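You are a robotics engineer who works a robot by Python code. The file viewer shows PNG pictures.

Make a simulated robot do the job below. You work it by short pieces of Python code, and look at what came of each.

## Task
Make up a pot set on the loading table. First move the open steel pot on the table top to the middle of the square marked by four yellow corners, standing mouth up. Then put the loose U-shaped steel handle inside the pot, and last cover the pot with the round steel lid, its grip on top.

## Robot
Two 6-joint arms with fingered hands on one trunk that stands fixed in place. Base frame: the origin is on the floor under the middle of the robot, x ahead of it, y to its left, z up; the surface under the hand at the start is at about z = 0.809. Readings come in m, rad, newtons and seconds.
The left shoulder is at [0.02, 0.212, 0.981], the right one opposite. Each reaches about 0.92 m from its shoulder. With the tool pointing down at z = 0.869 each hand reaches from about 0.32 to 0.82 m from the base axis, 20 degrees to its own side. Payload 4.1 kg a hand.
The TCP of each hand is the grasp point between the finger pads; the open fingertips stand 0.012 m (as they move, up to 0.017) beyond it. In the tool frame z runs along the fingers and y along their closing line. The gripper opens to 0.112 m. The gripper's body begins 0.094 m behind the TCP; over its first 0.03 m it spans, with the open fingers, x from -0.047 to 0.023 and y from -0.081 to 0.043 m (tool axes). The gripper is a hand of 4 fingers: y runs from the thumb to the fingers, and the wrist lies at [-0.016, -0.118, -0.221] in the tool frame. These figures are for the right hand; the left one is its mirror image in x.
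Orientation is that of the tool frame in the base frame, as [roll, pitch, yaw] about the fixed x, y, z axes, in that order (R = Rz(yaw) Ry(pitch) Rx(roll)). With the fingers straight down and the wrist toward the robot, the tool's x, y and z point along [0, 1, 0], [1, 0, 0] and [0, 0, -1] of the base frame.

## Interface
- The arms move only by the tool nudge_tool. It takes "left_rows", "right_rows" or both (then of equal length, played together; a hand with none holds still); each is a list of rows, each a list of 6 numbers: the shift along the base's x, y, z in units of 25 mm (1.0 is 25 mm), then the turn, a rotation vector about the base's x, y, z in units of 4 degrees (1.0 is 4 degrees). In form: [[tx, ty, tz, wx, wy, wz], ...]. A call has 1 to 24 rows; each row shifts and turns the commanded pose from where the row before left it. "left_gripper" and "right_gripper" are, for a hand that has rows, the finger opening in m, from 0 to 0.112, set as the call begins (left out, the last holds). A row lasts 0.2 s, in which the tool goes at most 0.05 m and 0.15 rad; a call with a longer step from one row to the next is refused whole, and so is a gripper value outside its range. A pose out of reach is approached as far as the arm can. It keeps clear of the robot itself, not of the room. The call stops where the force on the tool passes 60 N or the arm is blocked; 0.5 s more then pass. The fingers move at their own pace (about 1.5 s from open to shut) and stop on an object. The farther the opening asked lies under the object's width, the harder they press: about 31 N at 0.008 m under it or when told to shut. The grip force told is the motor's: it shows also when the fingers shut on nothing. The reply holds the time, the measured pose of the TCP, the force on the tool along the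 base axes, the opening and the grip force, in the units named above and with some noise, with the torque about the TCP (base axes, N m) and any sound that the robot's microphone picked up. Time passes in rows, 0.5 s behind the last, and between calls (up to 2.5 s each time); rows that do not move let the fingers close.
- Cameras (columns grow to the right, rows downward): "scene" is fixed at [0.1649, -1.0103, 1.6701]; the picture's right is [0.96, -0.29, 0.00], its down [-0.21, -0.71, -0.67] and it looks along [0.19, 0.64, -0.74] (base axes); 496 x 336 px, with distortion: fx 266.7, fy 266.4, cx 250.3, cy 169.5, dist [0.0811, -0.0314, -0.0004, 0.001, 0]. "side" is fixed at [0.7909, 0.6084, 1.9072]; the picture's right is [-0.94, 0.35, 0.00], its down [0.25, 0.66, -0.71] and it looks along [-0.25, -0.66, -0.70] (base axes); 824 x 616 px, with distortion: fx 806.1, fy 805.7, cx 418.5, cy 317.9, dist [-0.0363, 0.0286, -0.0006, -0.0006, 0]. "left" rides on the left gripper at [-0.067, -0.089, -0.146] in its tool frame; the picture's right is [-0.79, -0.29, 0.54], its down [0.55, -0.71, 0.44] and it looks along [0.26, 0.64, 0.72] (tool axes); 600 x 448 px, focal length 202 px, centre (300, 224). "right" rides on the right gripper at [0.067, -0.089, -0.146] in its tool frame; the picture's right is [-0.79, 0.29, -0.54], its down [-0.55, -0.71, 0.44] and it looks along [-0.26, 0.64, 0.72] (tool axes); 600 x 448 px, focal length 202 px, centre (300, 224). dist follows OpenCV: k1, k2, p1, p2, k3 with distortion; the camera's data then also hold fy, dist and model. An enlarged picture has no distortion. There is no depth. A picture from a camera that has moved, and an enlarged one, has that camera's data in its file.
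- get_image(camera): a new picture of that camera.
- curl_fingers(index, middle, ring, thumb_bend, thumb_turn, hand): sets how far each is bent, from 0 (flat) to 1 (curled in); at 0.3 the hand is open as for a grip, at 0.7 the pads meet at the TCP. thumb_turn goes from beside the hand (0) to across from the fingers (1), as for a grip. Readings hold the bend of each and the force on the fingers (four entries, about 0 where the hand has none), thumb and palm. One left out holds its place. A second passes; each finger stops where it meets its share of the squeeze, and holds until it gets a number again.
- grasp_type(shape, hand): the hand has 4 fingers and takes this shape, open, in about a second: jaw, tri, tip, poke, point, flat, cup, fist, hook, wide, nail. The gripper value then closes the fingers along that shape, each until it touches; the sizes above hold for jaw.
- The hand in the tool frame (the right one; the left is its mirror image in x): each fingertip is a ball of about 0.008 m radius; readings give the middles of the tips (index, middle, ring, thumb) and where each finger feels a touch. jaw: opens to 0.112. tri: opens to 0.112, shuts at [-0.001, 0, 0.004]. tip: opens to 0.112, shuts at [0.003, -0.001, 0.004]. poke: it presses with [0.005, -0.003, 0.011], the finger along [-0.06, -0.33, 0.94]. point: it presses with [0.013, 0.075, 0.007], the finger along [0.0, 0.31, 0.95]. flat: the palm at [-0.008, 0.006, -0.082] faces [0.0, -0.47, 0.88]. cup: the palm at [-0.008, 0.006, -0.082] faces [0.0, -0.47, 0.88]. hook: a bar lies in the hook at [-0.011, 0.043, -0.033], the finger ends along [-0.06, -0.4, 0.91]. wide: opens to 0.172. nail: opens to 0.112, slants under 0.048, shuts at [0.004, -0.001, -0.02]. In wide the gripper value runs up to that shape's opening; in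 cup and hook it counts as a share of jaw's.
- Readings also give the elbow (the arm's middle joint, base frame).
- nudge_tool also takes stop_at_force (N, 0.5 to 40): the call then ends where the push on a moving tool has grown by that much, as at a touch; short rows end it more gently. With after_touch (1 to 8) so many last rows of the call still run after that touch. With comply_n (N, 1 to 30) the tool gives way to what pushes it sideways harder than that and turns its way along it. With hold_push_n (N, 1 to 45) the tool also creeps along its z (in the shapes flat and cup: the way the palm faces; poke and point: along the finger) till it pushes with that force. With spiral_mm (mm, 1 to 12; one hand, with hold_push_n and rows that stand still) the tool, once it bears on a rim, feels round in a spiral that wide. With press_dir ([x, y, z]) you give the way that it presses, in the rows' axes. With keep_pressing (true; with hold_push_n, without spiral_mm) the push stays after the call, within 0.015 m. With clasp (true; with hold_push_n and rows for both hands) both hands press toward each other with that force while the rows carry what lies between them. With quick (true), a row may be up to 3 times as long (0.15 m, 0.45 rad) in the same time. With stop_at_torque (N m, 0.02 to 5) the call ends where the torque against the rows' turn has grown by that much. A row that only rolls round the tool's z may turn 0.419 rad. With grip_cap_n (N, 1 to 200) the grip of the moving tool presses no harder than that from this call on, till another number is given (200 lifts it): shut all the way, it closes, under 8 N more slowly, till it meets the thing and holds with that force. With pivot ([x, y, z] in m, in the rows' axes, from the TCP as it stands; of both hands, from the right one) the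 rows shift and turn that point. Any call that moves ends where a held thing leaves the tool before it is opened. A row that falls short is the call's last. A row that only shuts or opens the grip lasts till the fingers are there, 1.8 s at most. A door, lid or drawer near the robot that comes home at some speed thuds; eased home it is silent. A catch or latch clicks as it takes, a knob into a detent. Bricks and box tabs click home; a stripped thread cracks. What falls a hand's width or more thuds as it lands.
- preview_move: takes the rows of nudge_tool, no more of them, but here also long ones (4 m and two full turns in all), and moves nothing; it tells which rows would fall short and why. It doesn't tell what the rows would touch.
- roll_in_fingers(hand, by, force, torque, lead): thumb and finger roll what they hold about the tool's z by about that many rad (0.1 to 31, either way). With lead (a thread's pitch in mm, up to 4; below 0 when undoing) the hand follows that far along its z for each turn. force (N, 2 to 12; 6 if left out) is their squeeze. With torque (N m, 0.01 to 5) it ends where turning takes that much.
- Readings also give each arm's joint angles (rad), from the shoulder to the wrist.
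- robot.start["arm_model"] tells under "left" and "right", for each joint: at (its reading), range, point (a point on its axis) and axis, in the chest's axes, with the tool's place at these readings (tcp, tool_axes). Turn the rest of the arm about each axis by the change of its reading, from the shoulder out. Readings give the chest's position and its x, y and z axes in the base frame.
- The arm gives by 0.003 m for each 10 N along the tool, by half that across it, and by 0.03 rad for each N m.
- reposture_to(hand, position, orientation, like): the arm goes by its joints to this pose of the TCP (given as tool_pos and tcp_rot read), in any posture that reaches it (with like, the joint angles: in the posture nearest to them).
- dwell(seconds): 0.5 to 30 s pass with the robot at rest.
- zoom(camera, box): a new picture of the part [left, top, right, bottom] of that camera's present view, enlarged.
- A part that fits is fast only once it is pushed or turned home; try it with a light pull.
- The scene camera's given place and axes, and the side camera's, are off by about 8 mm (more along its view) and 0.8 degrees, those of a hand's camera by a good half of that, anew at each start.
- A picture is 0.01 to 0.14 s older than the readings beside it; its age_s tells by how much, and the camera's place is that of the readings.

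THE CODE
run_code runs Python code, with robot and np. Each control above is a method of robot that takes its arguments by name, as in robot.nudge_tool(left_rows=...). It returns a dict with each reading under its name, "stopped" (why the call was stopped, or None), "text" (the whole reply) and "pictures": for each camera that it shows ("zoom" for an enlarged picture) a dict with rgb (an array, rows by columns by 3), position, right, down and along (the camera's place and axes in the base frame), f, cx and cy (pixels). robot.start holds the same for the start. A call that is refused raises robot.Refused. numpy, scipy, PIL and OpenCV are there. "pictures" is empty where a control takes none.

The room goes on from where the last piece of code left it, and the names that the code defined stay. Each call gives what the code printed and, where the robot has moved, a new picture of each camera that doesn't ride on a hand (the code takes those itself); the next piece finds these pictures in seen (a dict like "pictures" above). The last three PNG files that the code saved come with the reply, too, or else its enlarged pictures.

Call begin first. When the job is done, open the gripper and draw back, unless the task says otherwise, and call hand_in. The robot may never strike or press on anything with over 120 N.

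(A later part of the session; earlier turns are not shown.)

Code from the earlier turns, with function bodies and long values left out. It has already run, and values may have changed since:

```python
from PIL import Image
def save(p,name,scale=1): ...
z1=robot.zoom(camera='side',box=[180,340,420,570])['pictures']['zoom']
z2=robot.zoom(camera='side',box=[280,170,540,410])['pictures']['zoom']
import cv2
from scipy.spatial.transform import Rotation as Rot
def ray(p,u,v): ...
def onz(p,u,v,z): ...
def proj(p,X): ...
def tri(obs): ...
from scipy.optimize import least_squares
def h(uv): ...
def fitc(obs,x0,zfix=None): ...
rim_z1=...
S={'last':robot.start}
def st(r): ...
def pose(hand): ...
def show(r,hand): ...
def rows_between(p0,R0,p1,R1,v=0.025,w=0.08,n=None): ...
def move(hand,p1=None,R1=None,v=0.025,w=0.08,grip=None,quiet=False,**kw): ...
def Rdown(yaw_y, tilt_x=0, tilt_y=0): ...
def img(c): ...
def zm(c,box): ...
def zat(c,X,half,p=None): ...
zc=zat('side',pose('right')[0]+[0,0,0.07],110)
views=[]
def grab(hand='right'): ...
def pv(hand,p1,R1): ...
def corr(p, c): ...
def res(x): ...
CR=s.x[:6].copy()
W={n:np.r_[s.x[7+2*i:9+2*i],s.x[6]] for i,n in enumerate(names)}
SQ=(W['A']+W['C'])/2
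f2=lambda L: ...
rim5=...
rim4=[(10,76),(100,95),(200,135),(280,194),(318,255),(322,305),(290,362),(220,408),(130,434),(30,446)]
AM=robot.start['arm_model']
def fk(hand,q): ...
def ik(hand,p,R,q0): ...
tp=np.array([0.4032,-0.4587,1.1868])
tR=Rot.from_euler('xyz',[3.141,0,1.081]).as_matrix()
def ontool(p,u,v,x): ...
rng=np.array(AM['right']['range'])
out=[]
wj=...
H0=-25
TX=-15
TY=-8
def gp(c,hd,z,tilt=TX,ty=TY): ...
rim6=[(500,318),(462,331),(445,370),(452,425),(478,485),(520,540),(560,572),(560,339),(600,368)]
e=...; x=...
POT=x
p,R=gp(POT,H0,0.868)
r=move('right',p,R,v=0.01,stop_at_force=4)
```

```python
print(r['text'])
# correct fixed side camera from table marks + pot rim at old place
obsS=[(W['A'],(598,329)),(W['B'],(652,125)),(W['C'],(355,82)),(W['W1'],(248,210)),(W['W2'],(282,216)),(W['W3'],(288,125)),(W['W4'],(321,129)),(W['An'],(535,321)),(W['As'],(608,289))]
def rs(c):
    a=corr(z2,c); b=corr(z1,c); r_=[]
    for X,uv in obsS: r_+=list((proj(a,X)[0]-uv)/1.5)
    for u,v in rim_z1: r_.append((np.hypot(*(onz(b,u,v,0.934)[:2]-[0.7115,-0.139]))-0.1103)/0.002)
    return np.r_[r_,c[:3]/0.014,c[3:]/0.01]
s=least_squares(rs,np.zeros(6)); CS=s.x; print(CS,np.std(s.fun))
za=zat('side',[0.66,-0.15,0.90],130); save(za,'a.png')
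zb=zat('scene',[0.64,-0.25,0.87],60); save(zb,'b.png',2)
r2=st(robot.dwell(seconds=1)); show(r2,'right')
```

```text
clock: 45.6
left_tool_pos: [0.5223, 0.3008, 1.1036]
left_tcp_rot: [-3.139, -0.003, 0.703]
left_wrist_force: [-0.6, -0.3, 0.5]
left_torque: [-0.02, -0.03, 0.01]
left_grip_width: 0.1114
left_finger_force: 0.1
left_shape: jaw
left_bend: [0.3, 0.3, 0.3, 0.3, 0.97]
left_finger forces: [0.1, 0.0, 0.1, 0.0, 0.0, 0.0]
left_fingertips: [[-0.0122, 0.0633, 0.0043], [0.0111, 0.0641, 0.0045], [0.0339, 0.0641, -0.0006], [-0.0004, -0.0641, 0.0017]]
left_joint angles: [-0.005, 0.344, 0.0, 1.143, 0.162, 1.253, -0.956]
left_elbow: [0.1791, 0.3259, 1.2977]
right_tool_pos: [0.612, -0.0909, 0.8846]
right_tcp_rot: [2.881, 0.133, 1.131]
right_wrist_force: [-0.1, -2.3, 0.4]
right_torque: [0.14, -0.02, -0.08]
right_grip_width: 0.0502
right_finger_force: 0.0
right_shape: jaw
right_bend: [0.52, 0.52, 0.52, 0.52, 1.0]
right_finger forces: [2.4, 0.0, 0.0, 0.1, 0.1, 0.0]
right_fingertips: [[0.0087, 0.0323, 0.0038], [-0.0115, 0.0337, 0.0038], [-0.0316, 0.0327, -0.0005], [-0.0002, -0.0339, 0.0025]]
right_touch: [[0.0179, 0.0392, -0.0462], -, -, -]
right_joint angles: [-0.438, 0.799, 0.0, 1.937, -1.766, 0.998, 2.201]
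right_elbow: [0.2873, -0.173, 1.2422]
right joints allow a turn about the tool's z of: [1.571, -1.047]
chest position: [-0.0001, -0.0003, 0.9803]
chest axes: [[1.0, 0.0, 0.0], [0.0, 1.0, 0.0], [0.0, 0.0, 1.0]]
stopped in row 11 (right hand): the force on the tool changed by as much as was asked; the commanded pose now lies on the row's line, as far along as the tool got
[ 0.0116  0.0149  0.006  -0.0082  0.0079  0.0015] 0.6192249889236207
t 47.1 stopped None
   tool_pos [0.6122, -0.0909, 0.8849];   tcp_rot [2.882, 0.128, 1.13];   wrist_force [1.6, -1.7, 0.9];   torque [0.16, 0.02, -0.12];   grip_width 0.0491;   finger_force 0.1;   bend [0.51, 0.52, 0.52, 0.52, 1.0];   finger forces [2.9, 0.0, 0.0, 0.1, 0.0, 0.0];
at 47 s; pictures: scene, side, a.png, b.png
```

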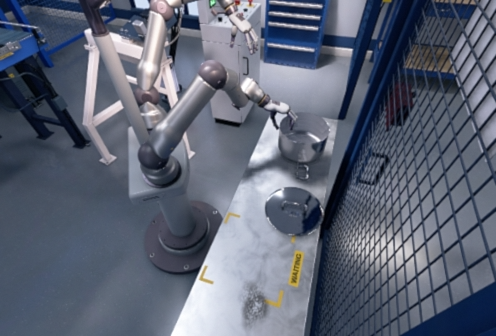

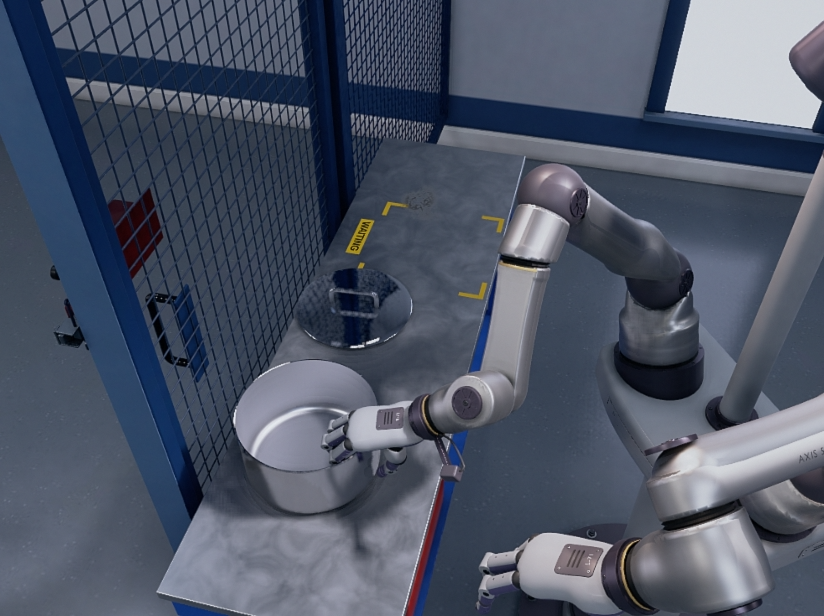

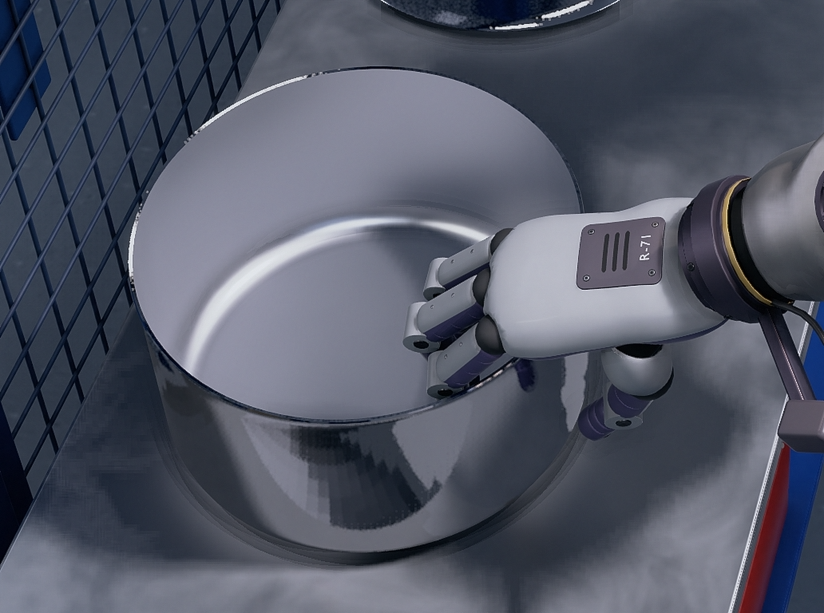

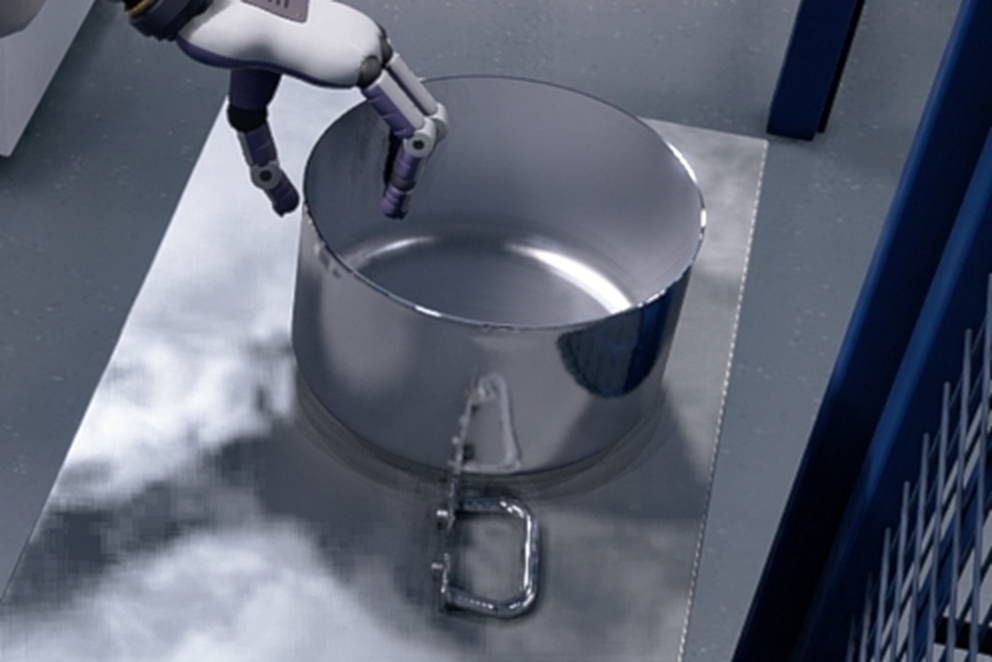

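```python
rimA=[(370,67),(280,84),(190,137),(140,210),(131,270),(150,335),(210,392),(290,420),(380,420),(575,190),(540,125),(460,79)]
x,e=fitc([(corr(za,CS),rimA)],[0.68,-0.19,0.11,0.93],0.934); print(x,e)
c=x[:2]; p0,R0=pose('right')
d=c-p0[:2]; d/=np.linalg.norm(d); print(d)
# ease the index finger off the wall, then straight up
r=move('right',p0+[0.004*d[0],0.004*d[1],0],v=0.004,quiet=True)
r=move('right',pose('right')[0]+[0,0,0.10],v=0.01,stop_at_force=5)
v7=grab(); save(v7,'r.png',2); za=zat('side',[0.66,-0.15,0.90],130); save(za,'a.png')
```

```text
[ 0.6653 -0.1824  0.1105  0.93  ] 0.0007923916624379313
[ 0.5022 -0.8648]
t 52.2 stopped None
   tool_pos [0.6149, -0.0913, 0.9845];   tcp_rot [2.883, 0.138, 1.139];   wrist_force [-0.2, 0.0, 0.3];   torque [-0.02, -0.01, 0.02];   grip_width 0.0503;   finger_force 0.0;   bend [0.53, 0.52, 0.52, 0.52, 1.0];   finger forces [0.0, 0.1, 0.0, 0.1, 0.0, 0.1];
at 53 s; pictures: scene, side, r.png, a.png
```

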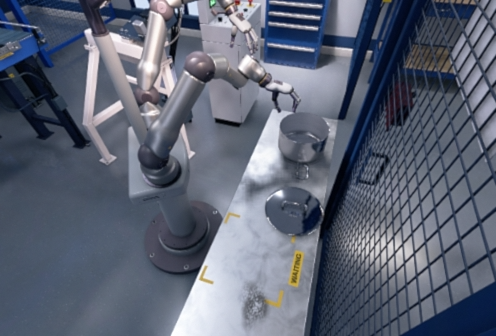

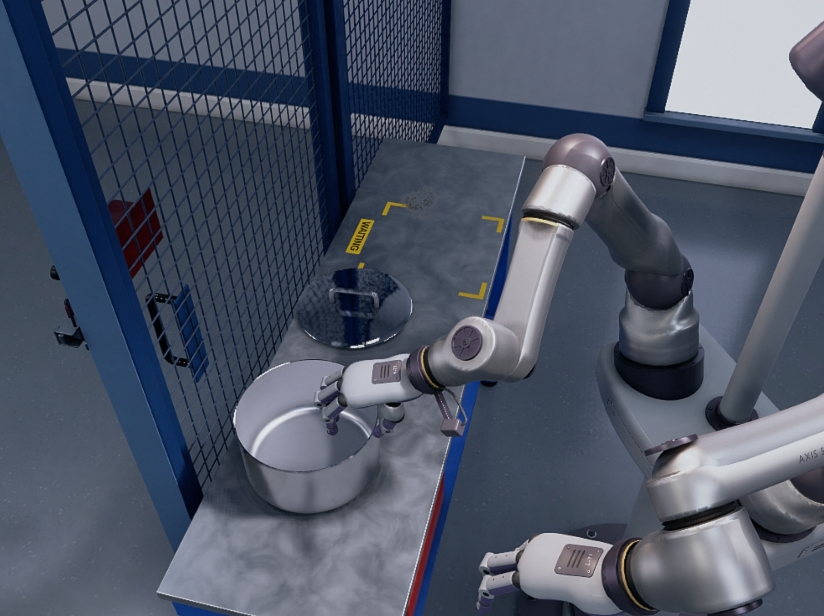

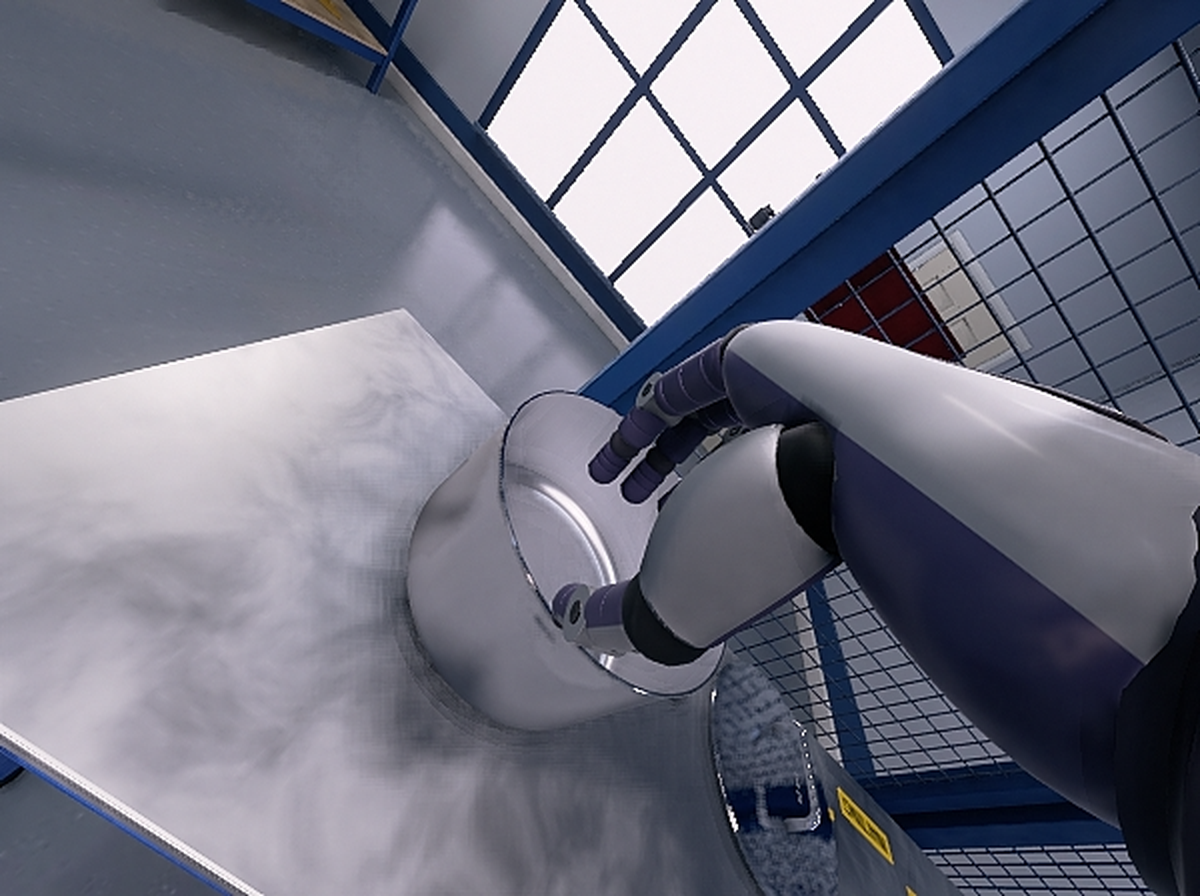

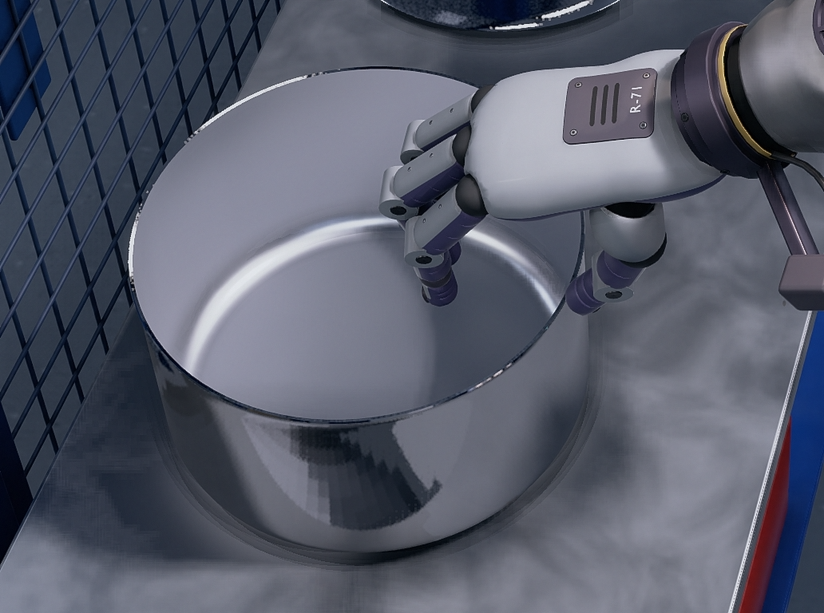

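```python
rim7=[(555,391),(520,408),(501,455),(505,510),(522,565),(548,610),(610,672),(670,696),(710,678),(595,400)]
rimA+= [(480,383),(545,322),(580,255)]
x,e=fitc([(corr(za,CS),rimA),(corr(v7,CR),f2(rim7))],[0.68,-0.19,0.11,0.93]); print(x,e); POT=x
H0=-40;H1=-115
qq=S['last']['right_joint angles']
for t,z in [(0,.87),(0,.99),(.25,.99),(.5,.99),(.75,.99),(1,.99),(1,.87)]:
    p,R=gp(POT[:2]*(1-t)+SQ[:2]*t,H0*(1-t)+H1*t,z); qq,e=ik('right',p,R,qq); print('  ',t,z,qq.round(2),round(e,4))
def ring(p,c,rad,z,name,scale=1,col=(0,255,0),extra=()):
    im=np.ascontiguousarray(cv2.resize(p['rgb'],None,fx=scale,fy=scale,interpolation=cv2.INTER_CUBIC))
    a=np.linspace(0,2*np.pi,48,endpoint=False)
    for (c_,r_,z_,col_) in [(c,rad,z,col)]+list(extra):
        for u,v in proj(p,np.stack([c_[0]+r_*np.cos(a),c_[1]+r_*np.sin(a),z_+0*a],1)):
            if abs(u)<5000 and abs(v)<5000: cv2.circle(im,(int(round((u+.5)*scale-.5)),int(round((v+.5)*scale-.5))),1,col_,-1)
    Image.fromarray(im).save(name)
p,R=gp(POT,H0,0.98); move('right',p,R,v=0.015,w=0.06,quiet=True)
p,R=gp(POT,H0,0.915); r=move('right',p,R,v=0.01,stop_at_force=3)
za=zat('side',[0.66,-0.15,0.90],130); ring(corr(za,CS),POT,POT[2],POT[3],'a.png'); ring(corr(grab(),CR),POT,POT[2],POT[3],'r.png',2)
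```

```text
[ 0.6659 -0.1811  0.11    0.9362] 0.0008100724920572519
   0 0.87 [-0.49  0.85  0.    1.92 -1.56  1.16  2.31] 0.0
   0 0.99 [-0.59  0.69  0.    1.77 -1.36  1.24  1.99] 0.0
   0.25 0.99 [-0.54  0.56  0.    1.96 -1.23  1.4   2.19] 0.0
   0.5 0.99 [-0.42  0.43  0.    2.08 -1.13  1.51  2.33] 0.0
   0.75 0.99 [-0.19  0.31  0.    2.13 -1.09  1.56  2.4 ] 0.0
   1 0.99 [ 0.14  0.24  0.    2.06 -1.11  1.56  2.36] 0.0
   1 0.87 [ 0.26  0.43  0.    2.21 -1.24  1.36  2.65] 0.0
t 57.1 stopped None
   tool_pos [0.5842, -0.1042, 0.9137];   tcp_rot [2.882, 0.144, 0.867];   wrist_force [-0.9, -0.6, 0.1];   torque [-0.03, 0.03, 0.01];   grip_width 0.0503;   finger_force 0.1;   bend [0.53, 0.52, 0.52, 0.52, 1.0];   finger forces [0.0, 0.0, 0.1, 0.0, 0.0, 0.1];
at 58 s; pictures: scene, side, a.png, r.png
```

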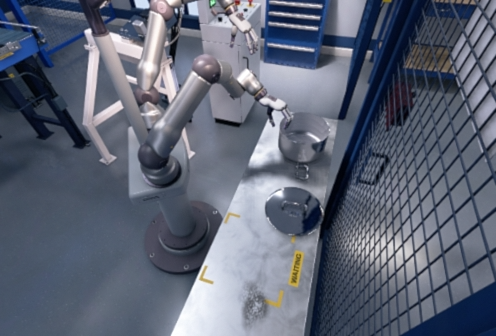

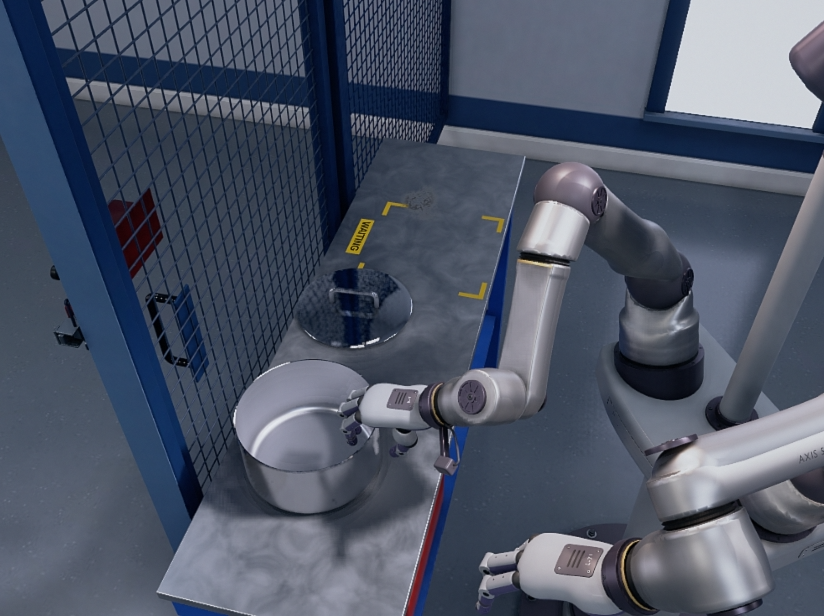

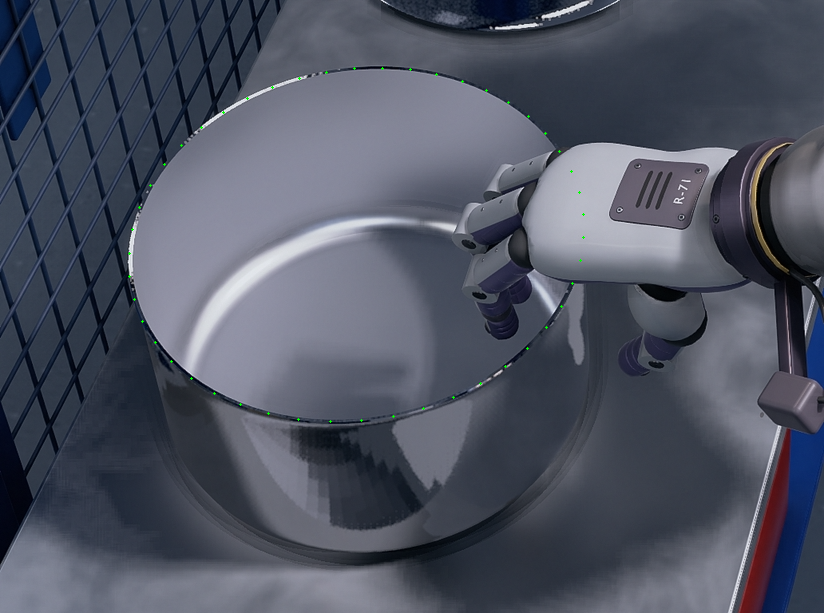

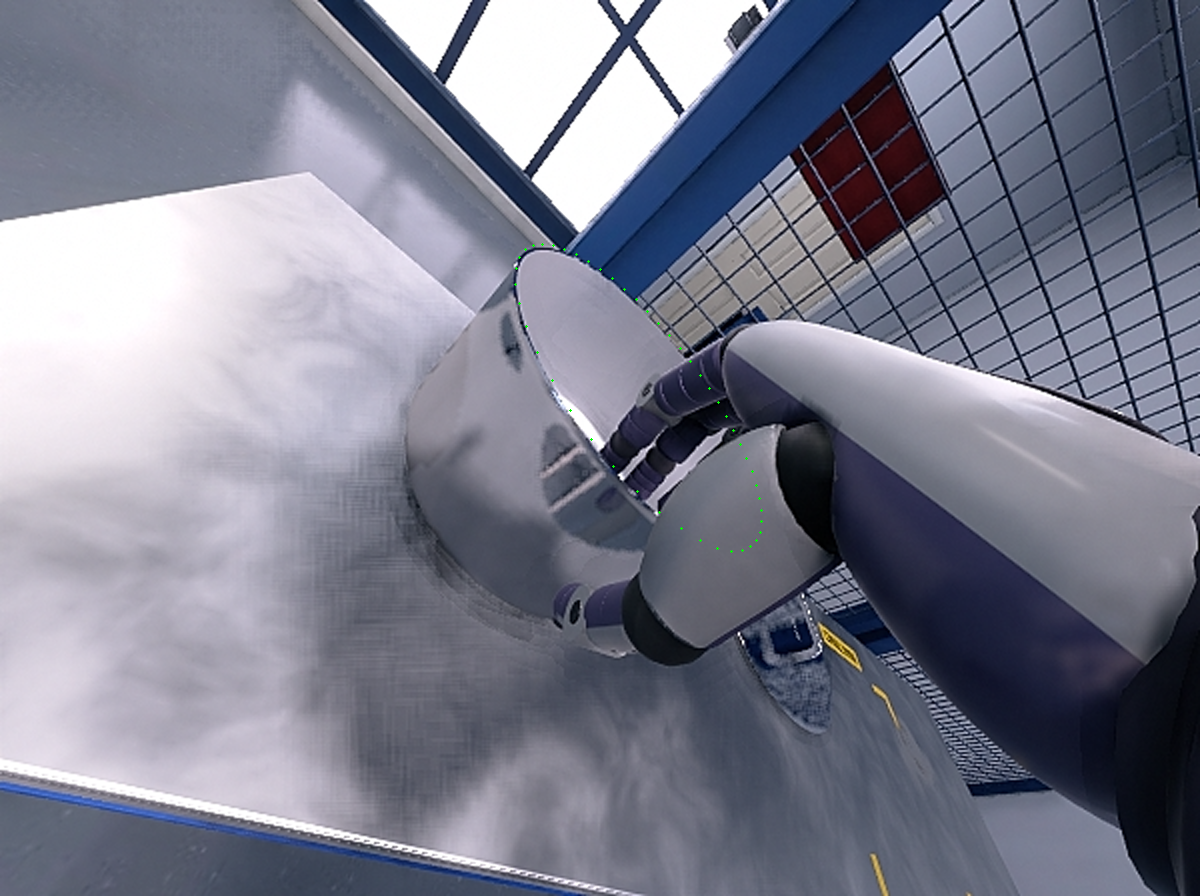

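```python
p,R=gp(POT,H0,0.870); r=move('right',p,R,v=0.008,stop_at_force=3)
if not r['stopped']:
    r=st(robot.nudge_tool(right_rows=[[0]*6]*3,right_gripper=0.015)); show(r,'right')
    r=st(robot.nudge_tool(right_rows=[[0]*6]*5,right_gripper=0.0)); show(r,'right'); print(r.get('right_touch'),r['right_fingertips'],r.get('right_mean force'))
za=zat('side',[0.66,-0.15,0.90],130); ring(corr(za,CS),POT,POT[2],POT[3],'a.png'); vg=grab(); ring(corr(vg,CR),POT,POT[2],POT[3],'r.png',2)
save(zat('scene',[0.62,-0.15,0.90],50),'b.png',2)
```

```text
t 59.8 stopped None
   tool_pos [0.5824, -0.109, 0.8692];   tcp_rot [2.882, 0.142, 0.868];   wrist_force [-0.5, 0.0, -0.9];   torque [-0.02, -0.05, 0.03];   grip_width 0.0503;   finger_force 0.1;   bend [0.53, 0.52, 0.52, 0.52, 1.0];   finger forces [0.0, 0.1, 0.1, 0.0, 0.1, 0.1];
t 61.7 stopped None
   tool_pos [0.5846, -0.1096, 0.872];   tcp_rot [2.885, 0.141, 0.868];   wrist_force [2.8, -2.5, 1.4];   torque [0.06, 0.03, -0.03];   grip_width 0.0153;   finger_force 3.6;   bend [0.69, 0.68, 0.65, 0.65, 1.0];   finger forces [2.2, 0.0, 0.9, 0.0, 0.0, 0.0];
t 63.7 stopped None
   tool_pos [0.5834, -0.1085, 0.8705];   tcp_rot [2.89, 0.139, 0.874];   wrist_force [3.4, -1.7, 1.0];   torque [0.33, 0.22, 0.08];   grip_width 0.0051;   finger_force 30.7;   bend [0.7, 0.69, 0.66, 0.73, 1.0];   finger forces [16.6, 8.5, 4.8, 0.1, 25.6, 0.0];
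[[0.0084, 0.0061, 0.0013], [-0.0121, 0.0052, 0.0028], [-0.0308, 0.0104, -0.001], [-0.0005, 0.0019, 0.0029]] [[0.0068, 0.0115, 0.0028], [-0.0116, 0.0106, 0.0047], [-0.0303, 0.0154, -0.0006], [0.001, -0.0034, 0.0022]] [2.22, -2.35, 1.32]
at 64 s; pictures: scene, side, a.png, r.png, b.png
```

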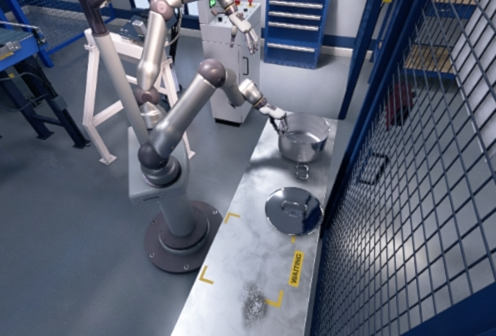

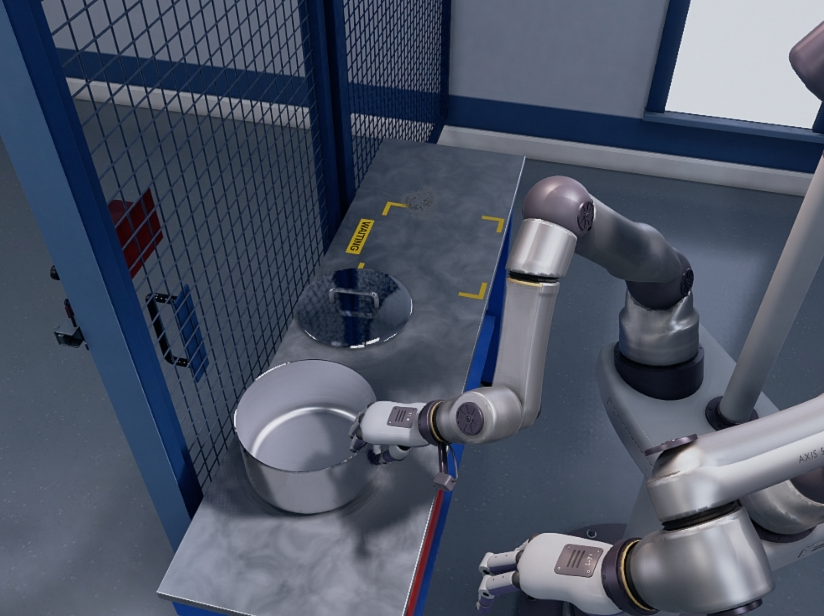

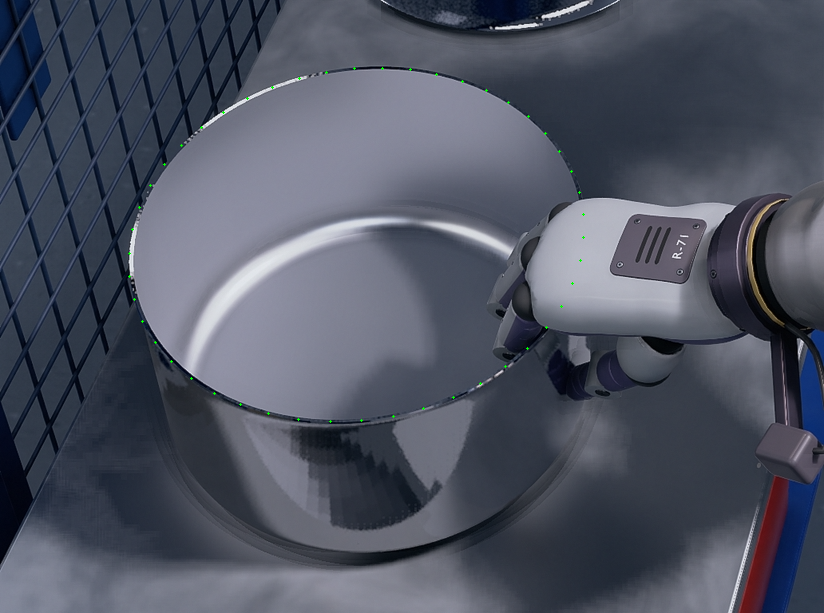

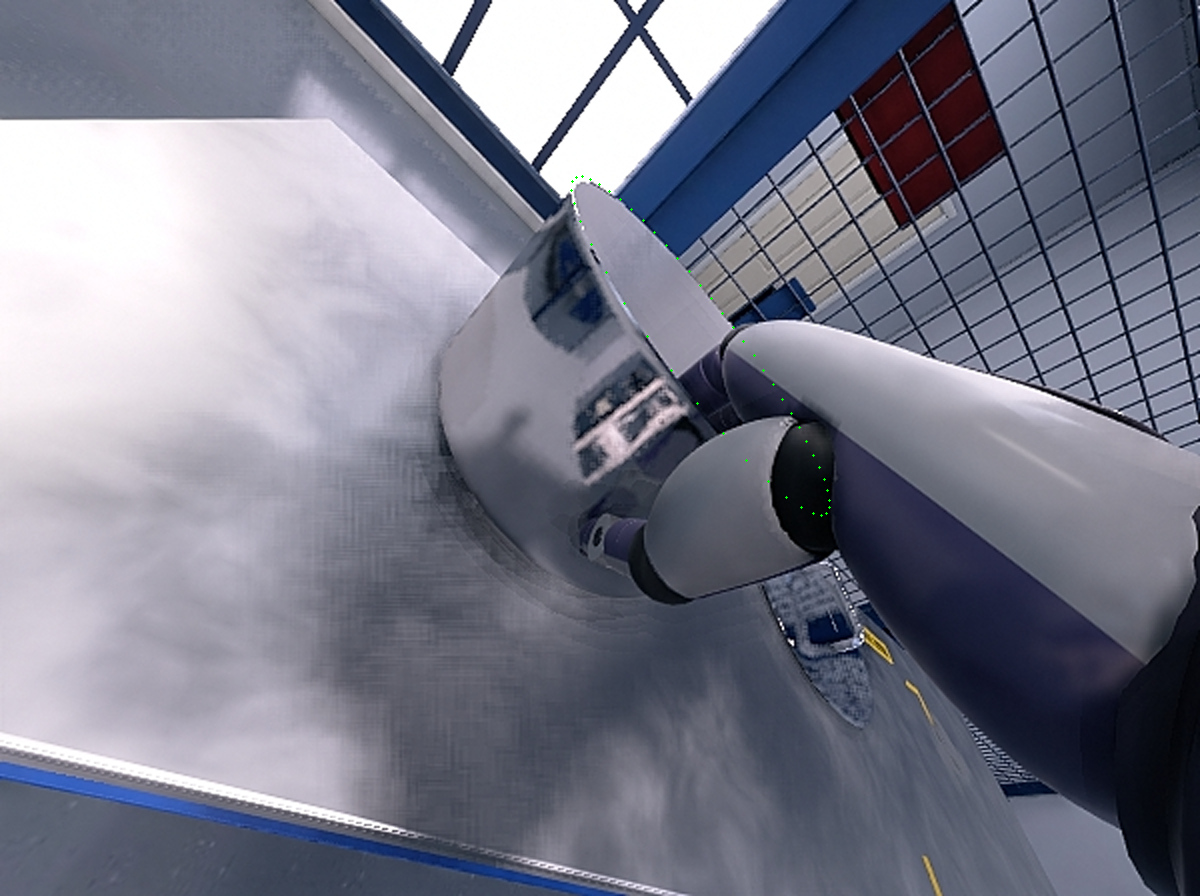

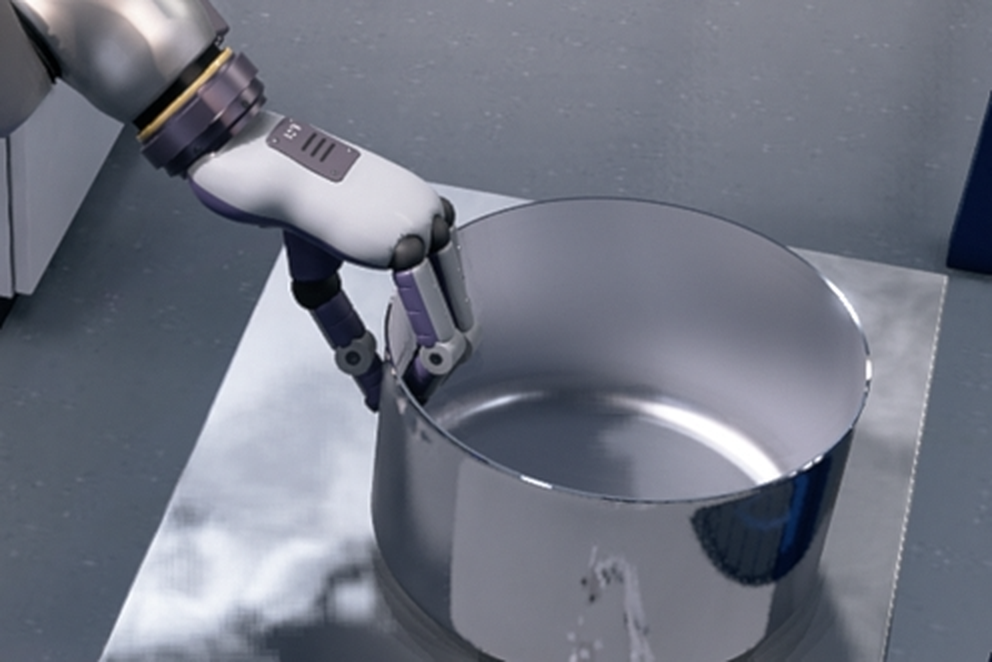

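```python
G0=pose('right')
def rep(r,hand='right'):
    print(r['clock'],r['stopped'],r[hand+'_tool_pos'],r[hand+'_tcp_rot'],'F',r.get(hand+'_mean force',r[hand+'_wrist_force']),'T',r[hand+'_torque'],'w',r[hand+'_grip_width'],r[hand+'_finger forces'],'\n    ',r.get(hand+'_touch'), [l for l in r['text'].split('\n') if 'sound' in l or 'heard' in l])
for i in range(4):
    r=st(robot.nudge_tool(right_rows=[[0,0,0.12,0,0,0]]*2+[[0]*6]*3)); rep(r)
za=zat('side',[0.66,-0.15,0.90],130); ring(corr(za,CS),POT,POT[2],POT[3],'a.png'); v=grab(); save(v,'r.png',2)
save(zat('scene',[0.64,-0.17,0.88],55),'b.png',2)
```

```text
65.3 None [0.5834, -0.1089, 0.8727] [2.891, 0.139, 0.874] F [1.09, -0.48, -7.56] T [0.36, 0.3, 0.03] w 0.0046 [14.4, 8.5, 4.0, 0.1, 25.8, 0.0] 
     [[0.0082, 0.0055, 0.0022], [-0.0114, 0.0052, 0.0031], [-0.0307, 0.0089, -0.0015], [0.0001, 0.0016, 0.0031]] []
66.4 None [0.5833, -0.1074, 0.8787] [2.906, 0.142, 0.874] F [0.23, -0.67, -9.23] T [0.55, 0.61, -0.07] w 0.0042 [17.3, 7.9, 3.9, 0.1, 28.8, 0.0] 
     [[0.0124, 0.0244, -0.0636], [-0.012, 0.0032, 0.0027], [-0.0311, 0.009, -0.0006], [0.0002, 0.0012, 0.0035]] []
67.8 None [0.5824, -0.1079, 0.8866] [2.885, 0.147, 0.874] F [-0.13, -0.02, -10.32] T [0.7, 0.86, -0.06] w 0.0039 [16.9, 7.4, 5.9, 0.1, 30.9, 0.1] 
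     [[0.0112, 0.0253, -0.062], [-0.0132, 0.0046, 0.0022], [-0.0308, 0.0115, -0.0009], [-0.0003, -0.0012, 0.0041]] []
69.8 None [0.5839, -0.1083, 0.8938] [2.884, 0.144, 0.875] F [-0.01, 0.09, -10.87] T [0.71, 0.93, 0.05] w 0.0039 [15.6, 7.4, 7.1, 0.1, 30.3, 0.1] 
     [[0.0114, 0.0248, -0.0613], [-0.0134, 0.004, 0.0016], [-0.0303, 0.0123, -0.001], [-0.0003, -0.0025, 0.0044]] []
at 70 s; pictures: scene, side, a.png, r.png, b.png
```

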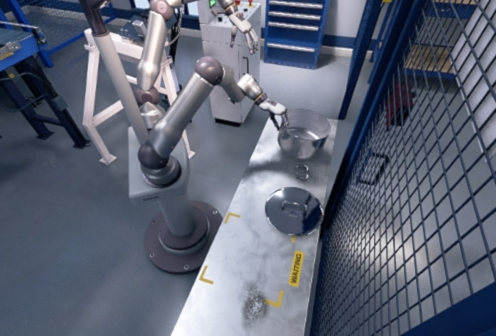

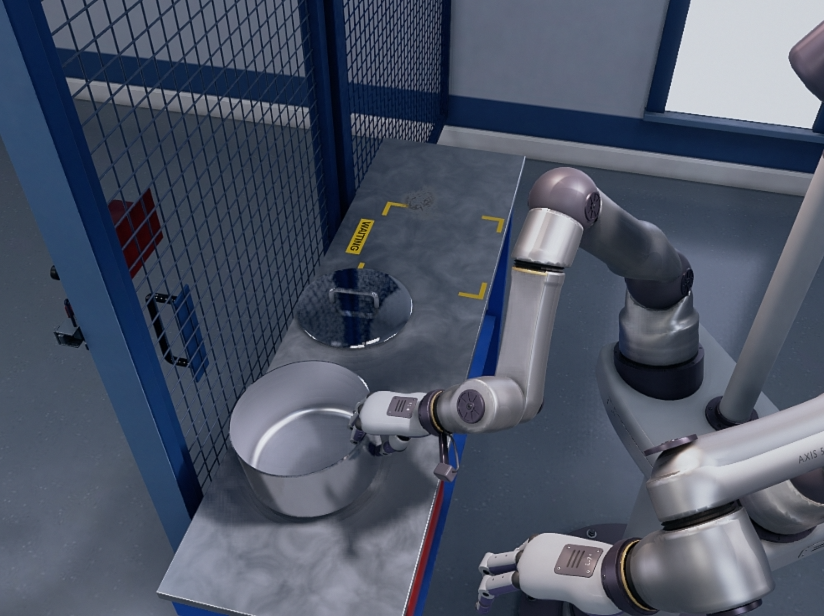

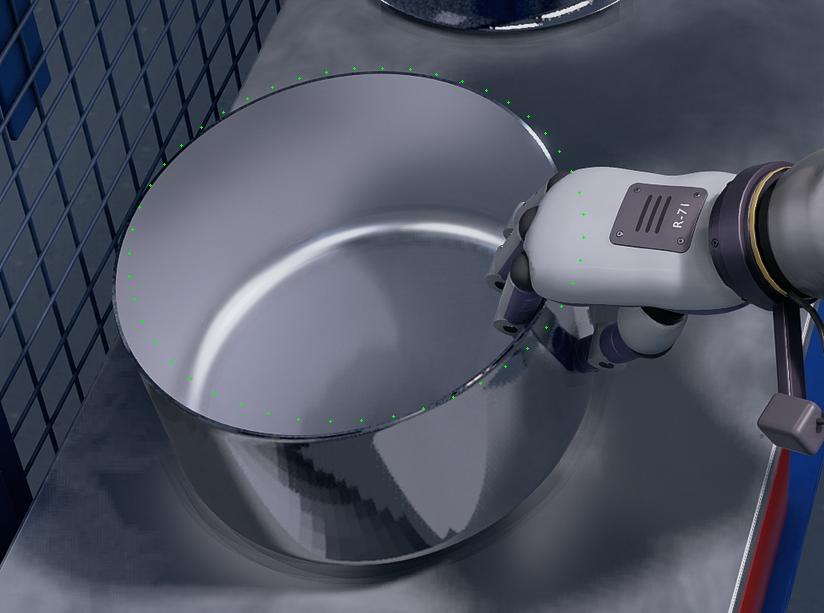

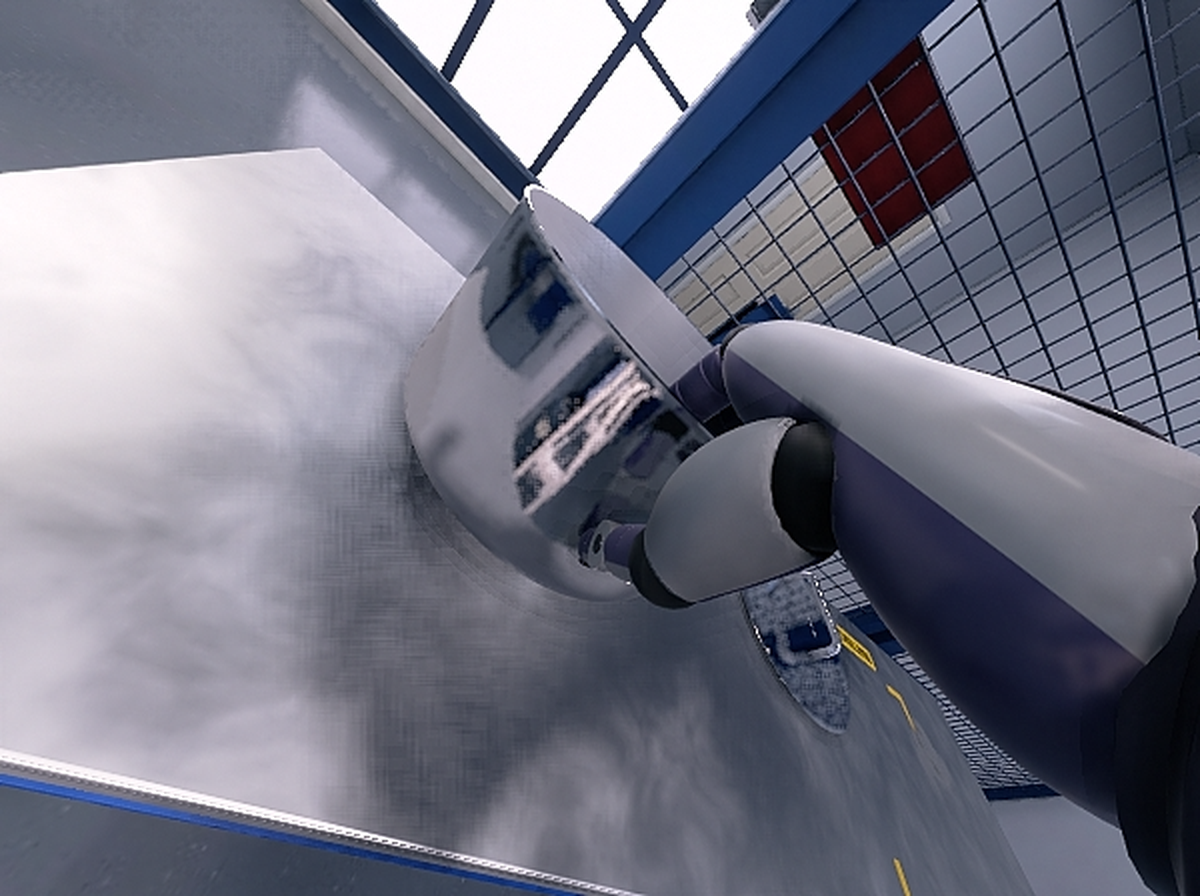

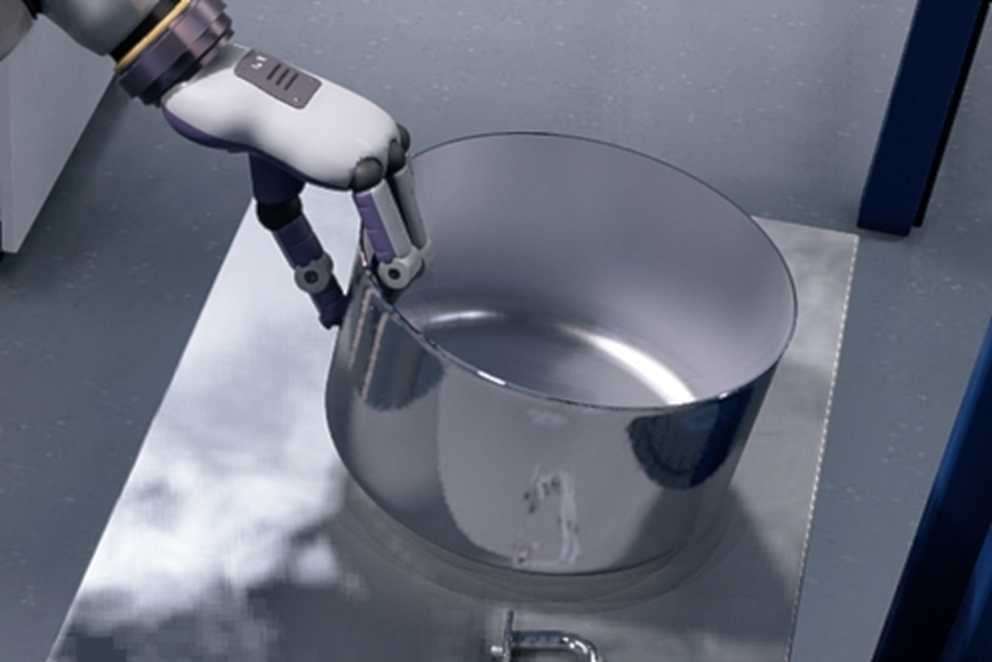

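```python
a=np.radians(H0); tdir=np.array([-np.sin(a),np.cos(a),0])
w=-tdir*(6/4)/6
r=st(robot.nudge_tool(right_rows=[[0,0,0.02,*w]]*6+[[0]*6]*3)); rep(r)
for i in range(2):
    r=st(robot.dwell(seconds=3)); rep(r); print(r['right_fingertips'])
za=zat('side',[0.66,-0.15,0.90],130); ring(corr(za,CS),POT,POT[2],POT[3]+0.026,'a.png'); v=grab(); save(v,'r.png',2)
zb=zat('scene',[0.64,-0.17,0.88],55);save(zb,'b.png',2)
```

```text
72.5 None [0.5831, -0.1087, 0.8973] [2.775, 0.143, 0.859] F [0.14, 0.02, -11.28] T [0.76, 0.98, 0.0] w 0.0034 [15.1, 7.6, 7.1, 0.0, 30.7, 0.0] 
     [[0.0103, 0.0248, -0.0613], [-0.0132, 0.0024, 0.002], [-0.0319, 0.0108, -0.0012], [0.0006, -0.0023, 0.0045]] []
75.5 None [0.5831, -0.1087, 0.8974] [2.776, 0.145, 0.856] F [-0.02, -0.11, -11.13] T [0.73, 0.95, 0.02] w 0.0042 [14.2, 8.9, 6.7, 0.1, 30.2, 0.0] 
     [[0.0111, 0.0256, -0.0614], [-0.0126, 0.0027, 0.0015], [-0.0306, 0.0115, -0.0005], [0.0004, -0.0024, 0.0048]] []
[[0.0066, 0.0089, 0.0027], [-0.0101, 0.0081, 0.0029], [-0.0296, 0.0148, -0.0006], [-0.0005, -0.0071, 0.0031]]
78.5 None [0.5831, -0.1087, 0.8974] [2.776, 0.145, 0.856] F [0.01, -0.14, -10.97] T [0.74, 1.0, 0.02] w 0.0042 [14.3, 9.1, 7.0, 0.0, 30.5, 0.0] 
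     [[0.0114, 0.0248, -0.0611], [-0.013, 0.0028, 0.0019], [-0.0305, 0.0109, -0.0027], [0.0002, -0.0026, 0.0056]] []
[[0.0066, 0.0089, 0.0027], [-0.0101, 0.0081, 0.0029], [-0.0296, 0.0148, -0.0006], [-0.0005, -0.0071, 0.0031]]
at 79 s; pictures: scene, side, a.png, r.png, b.png
```

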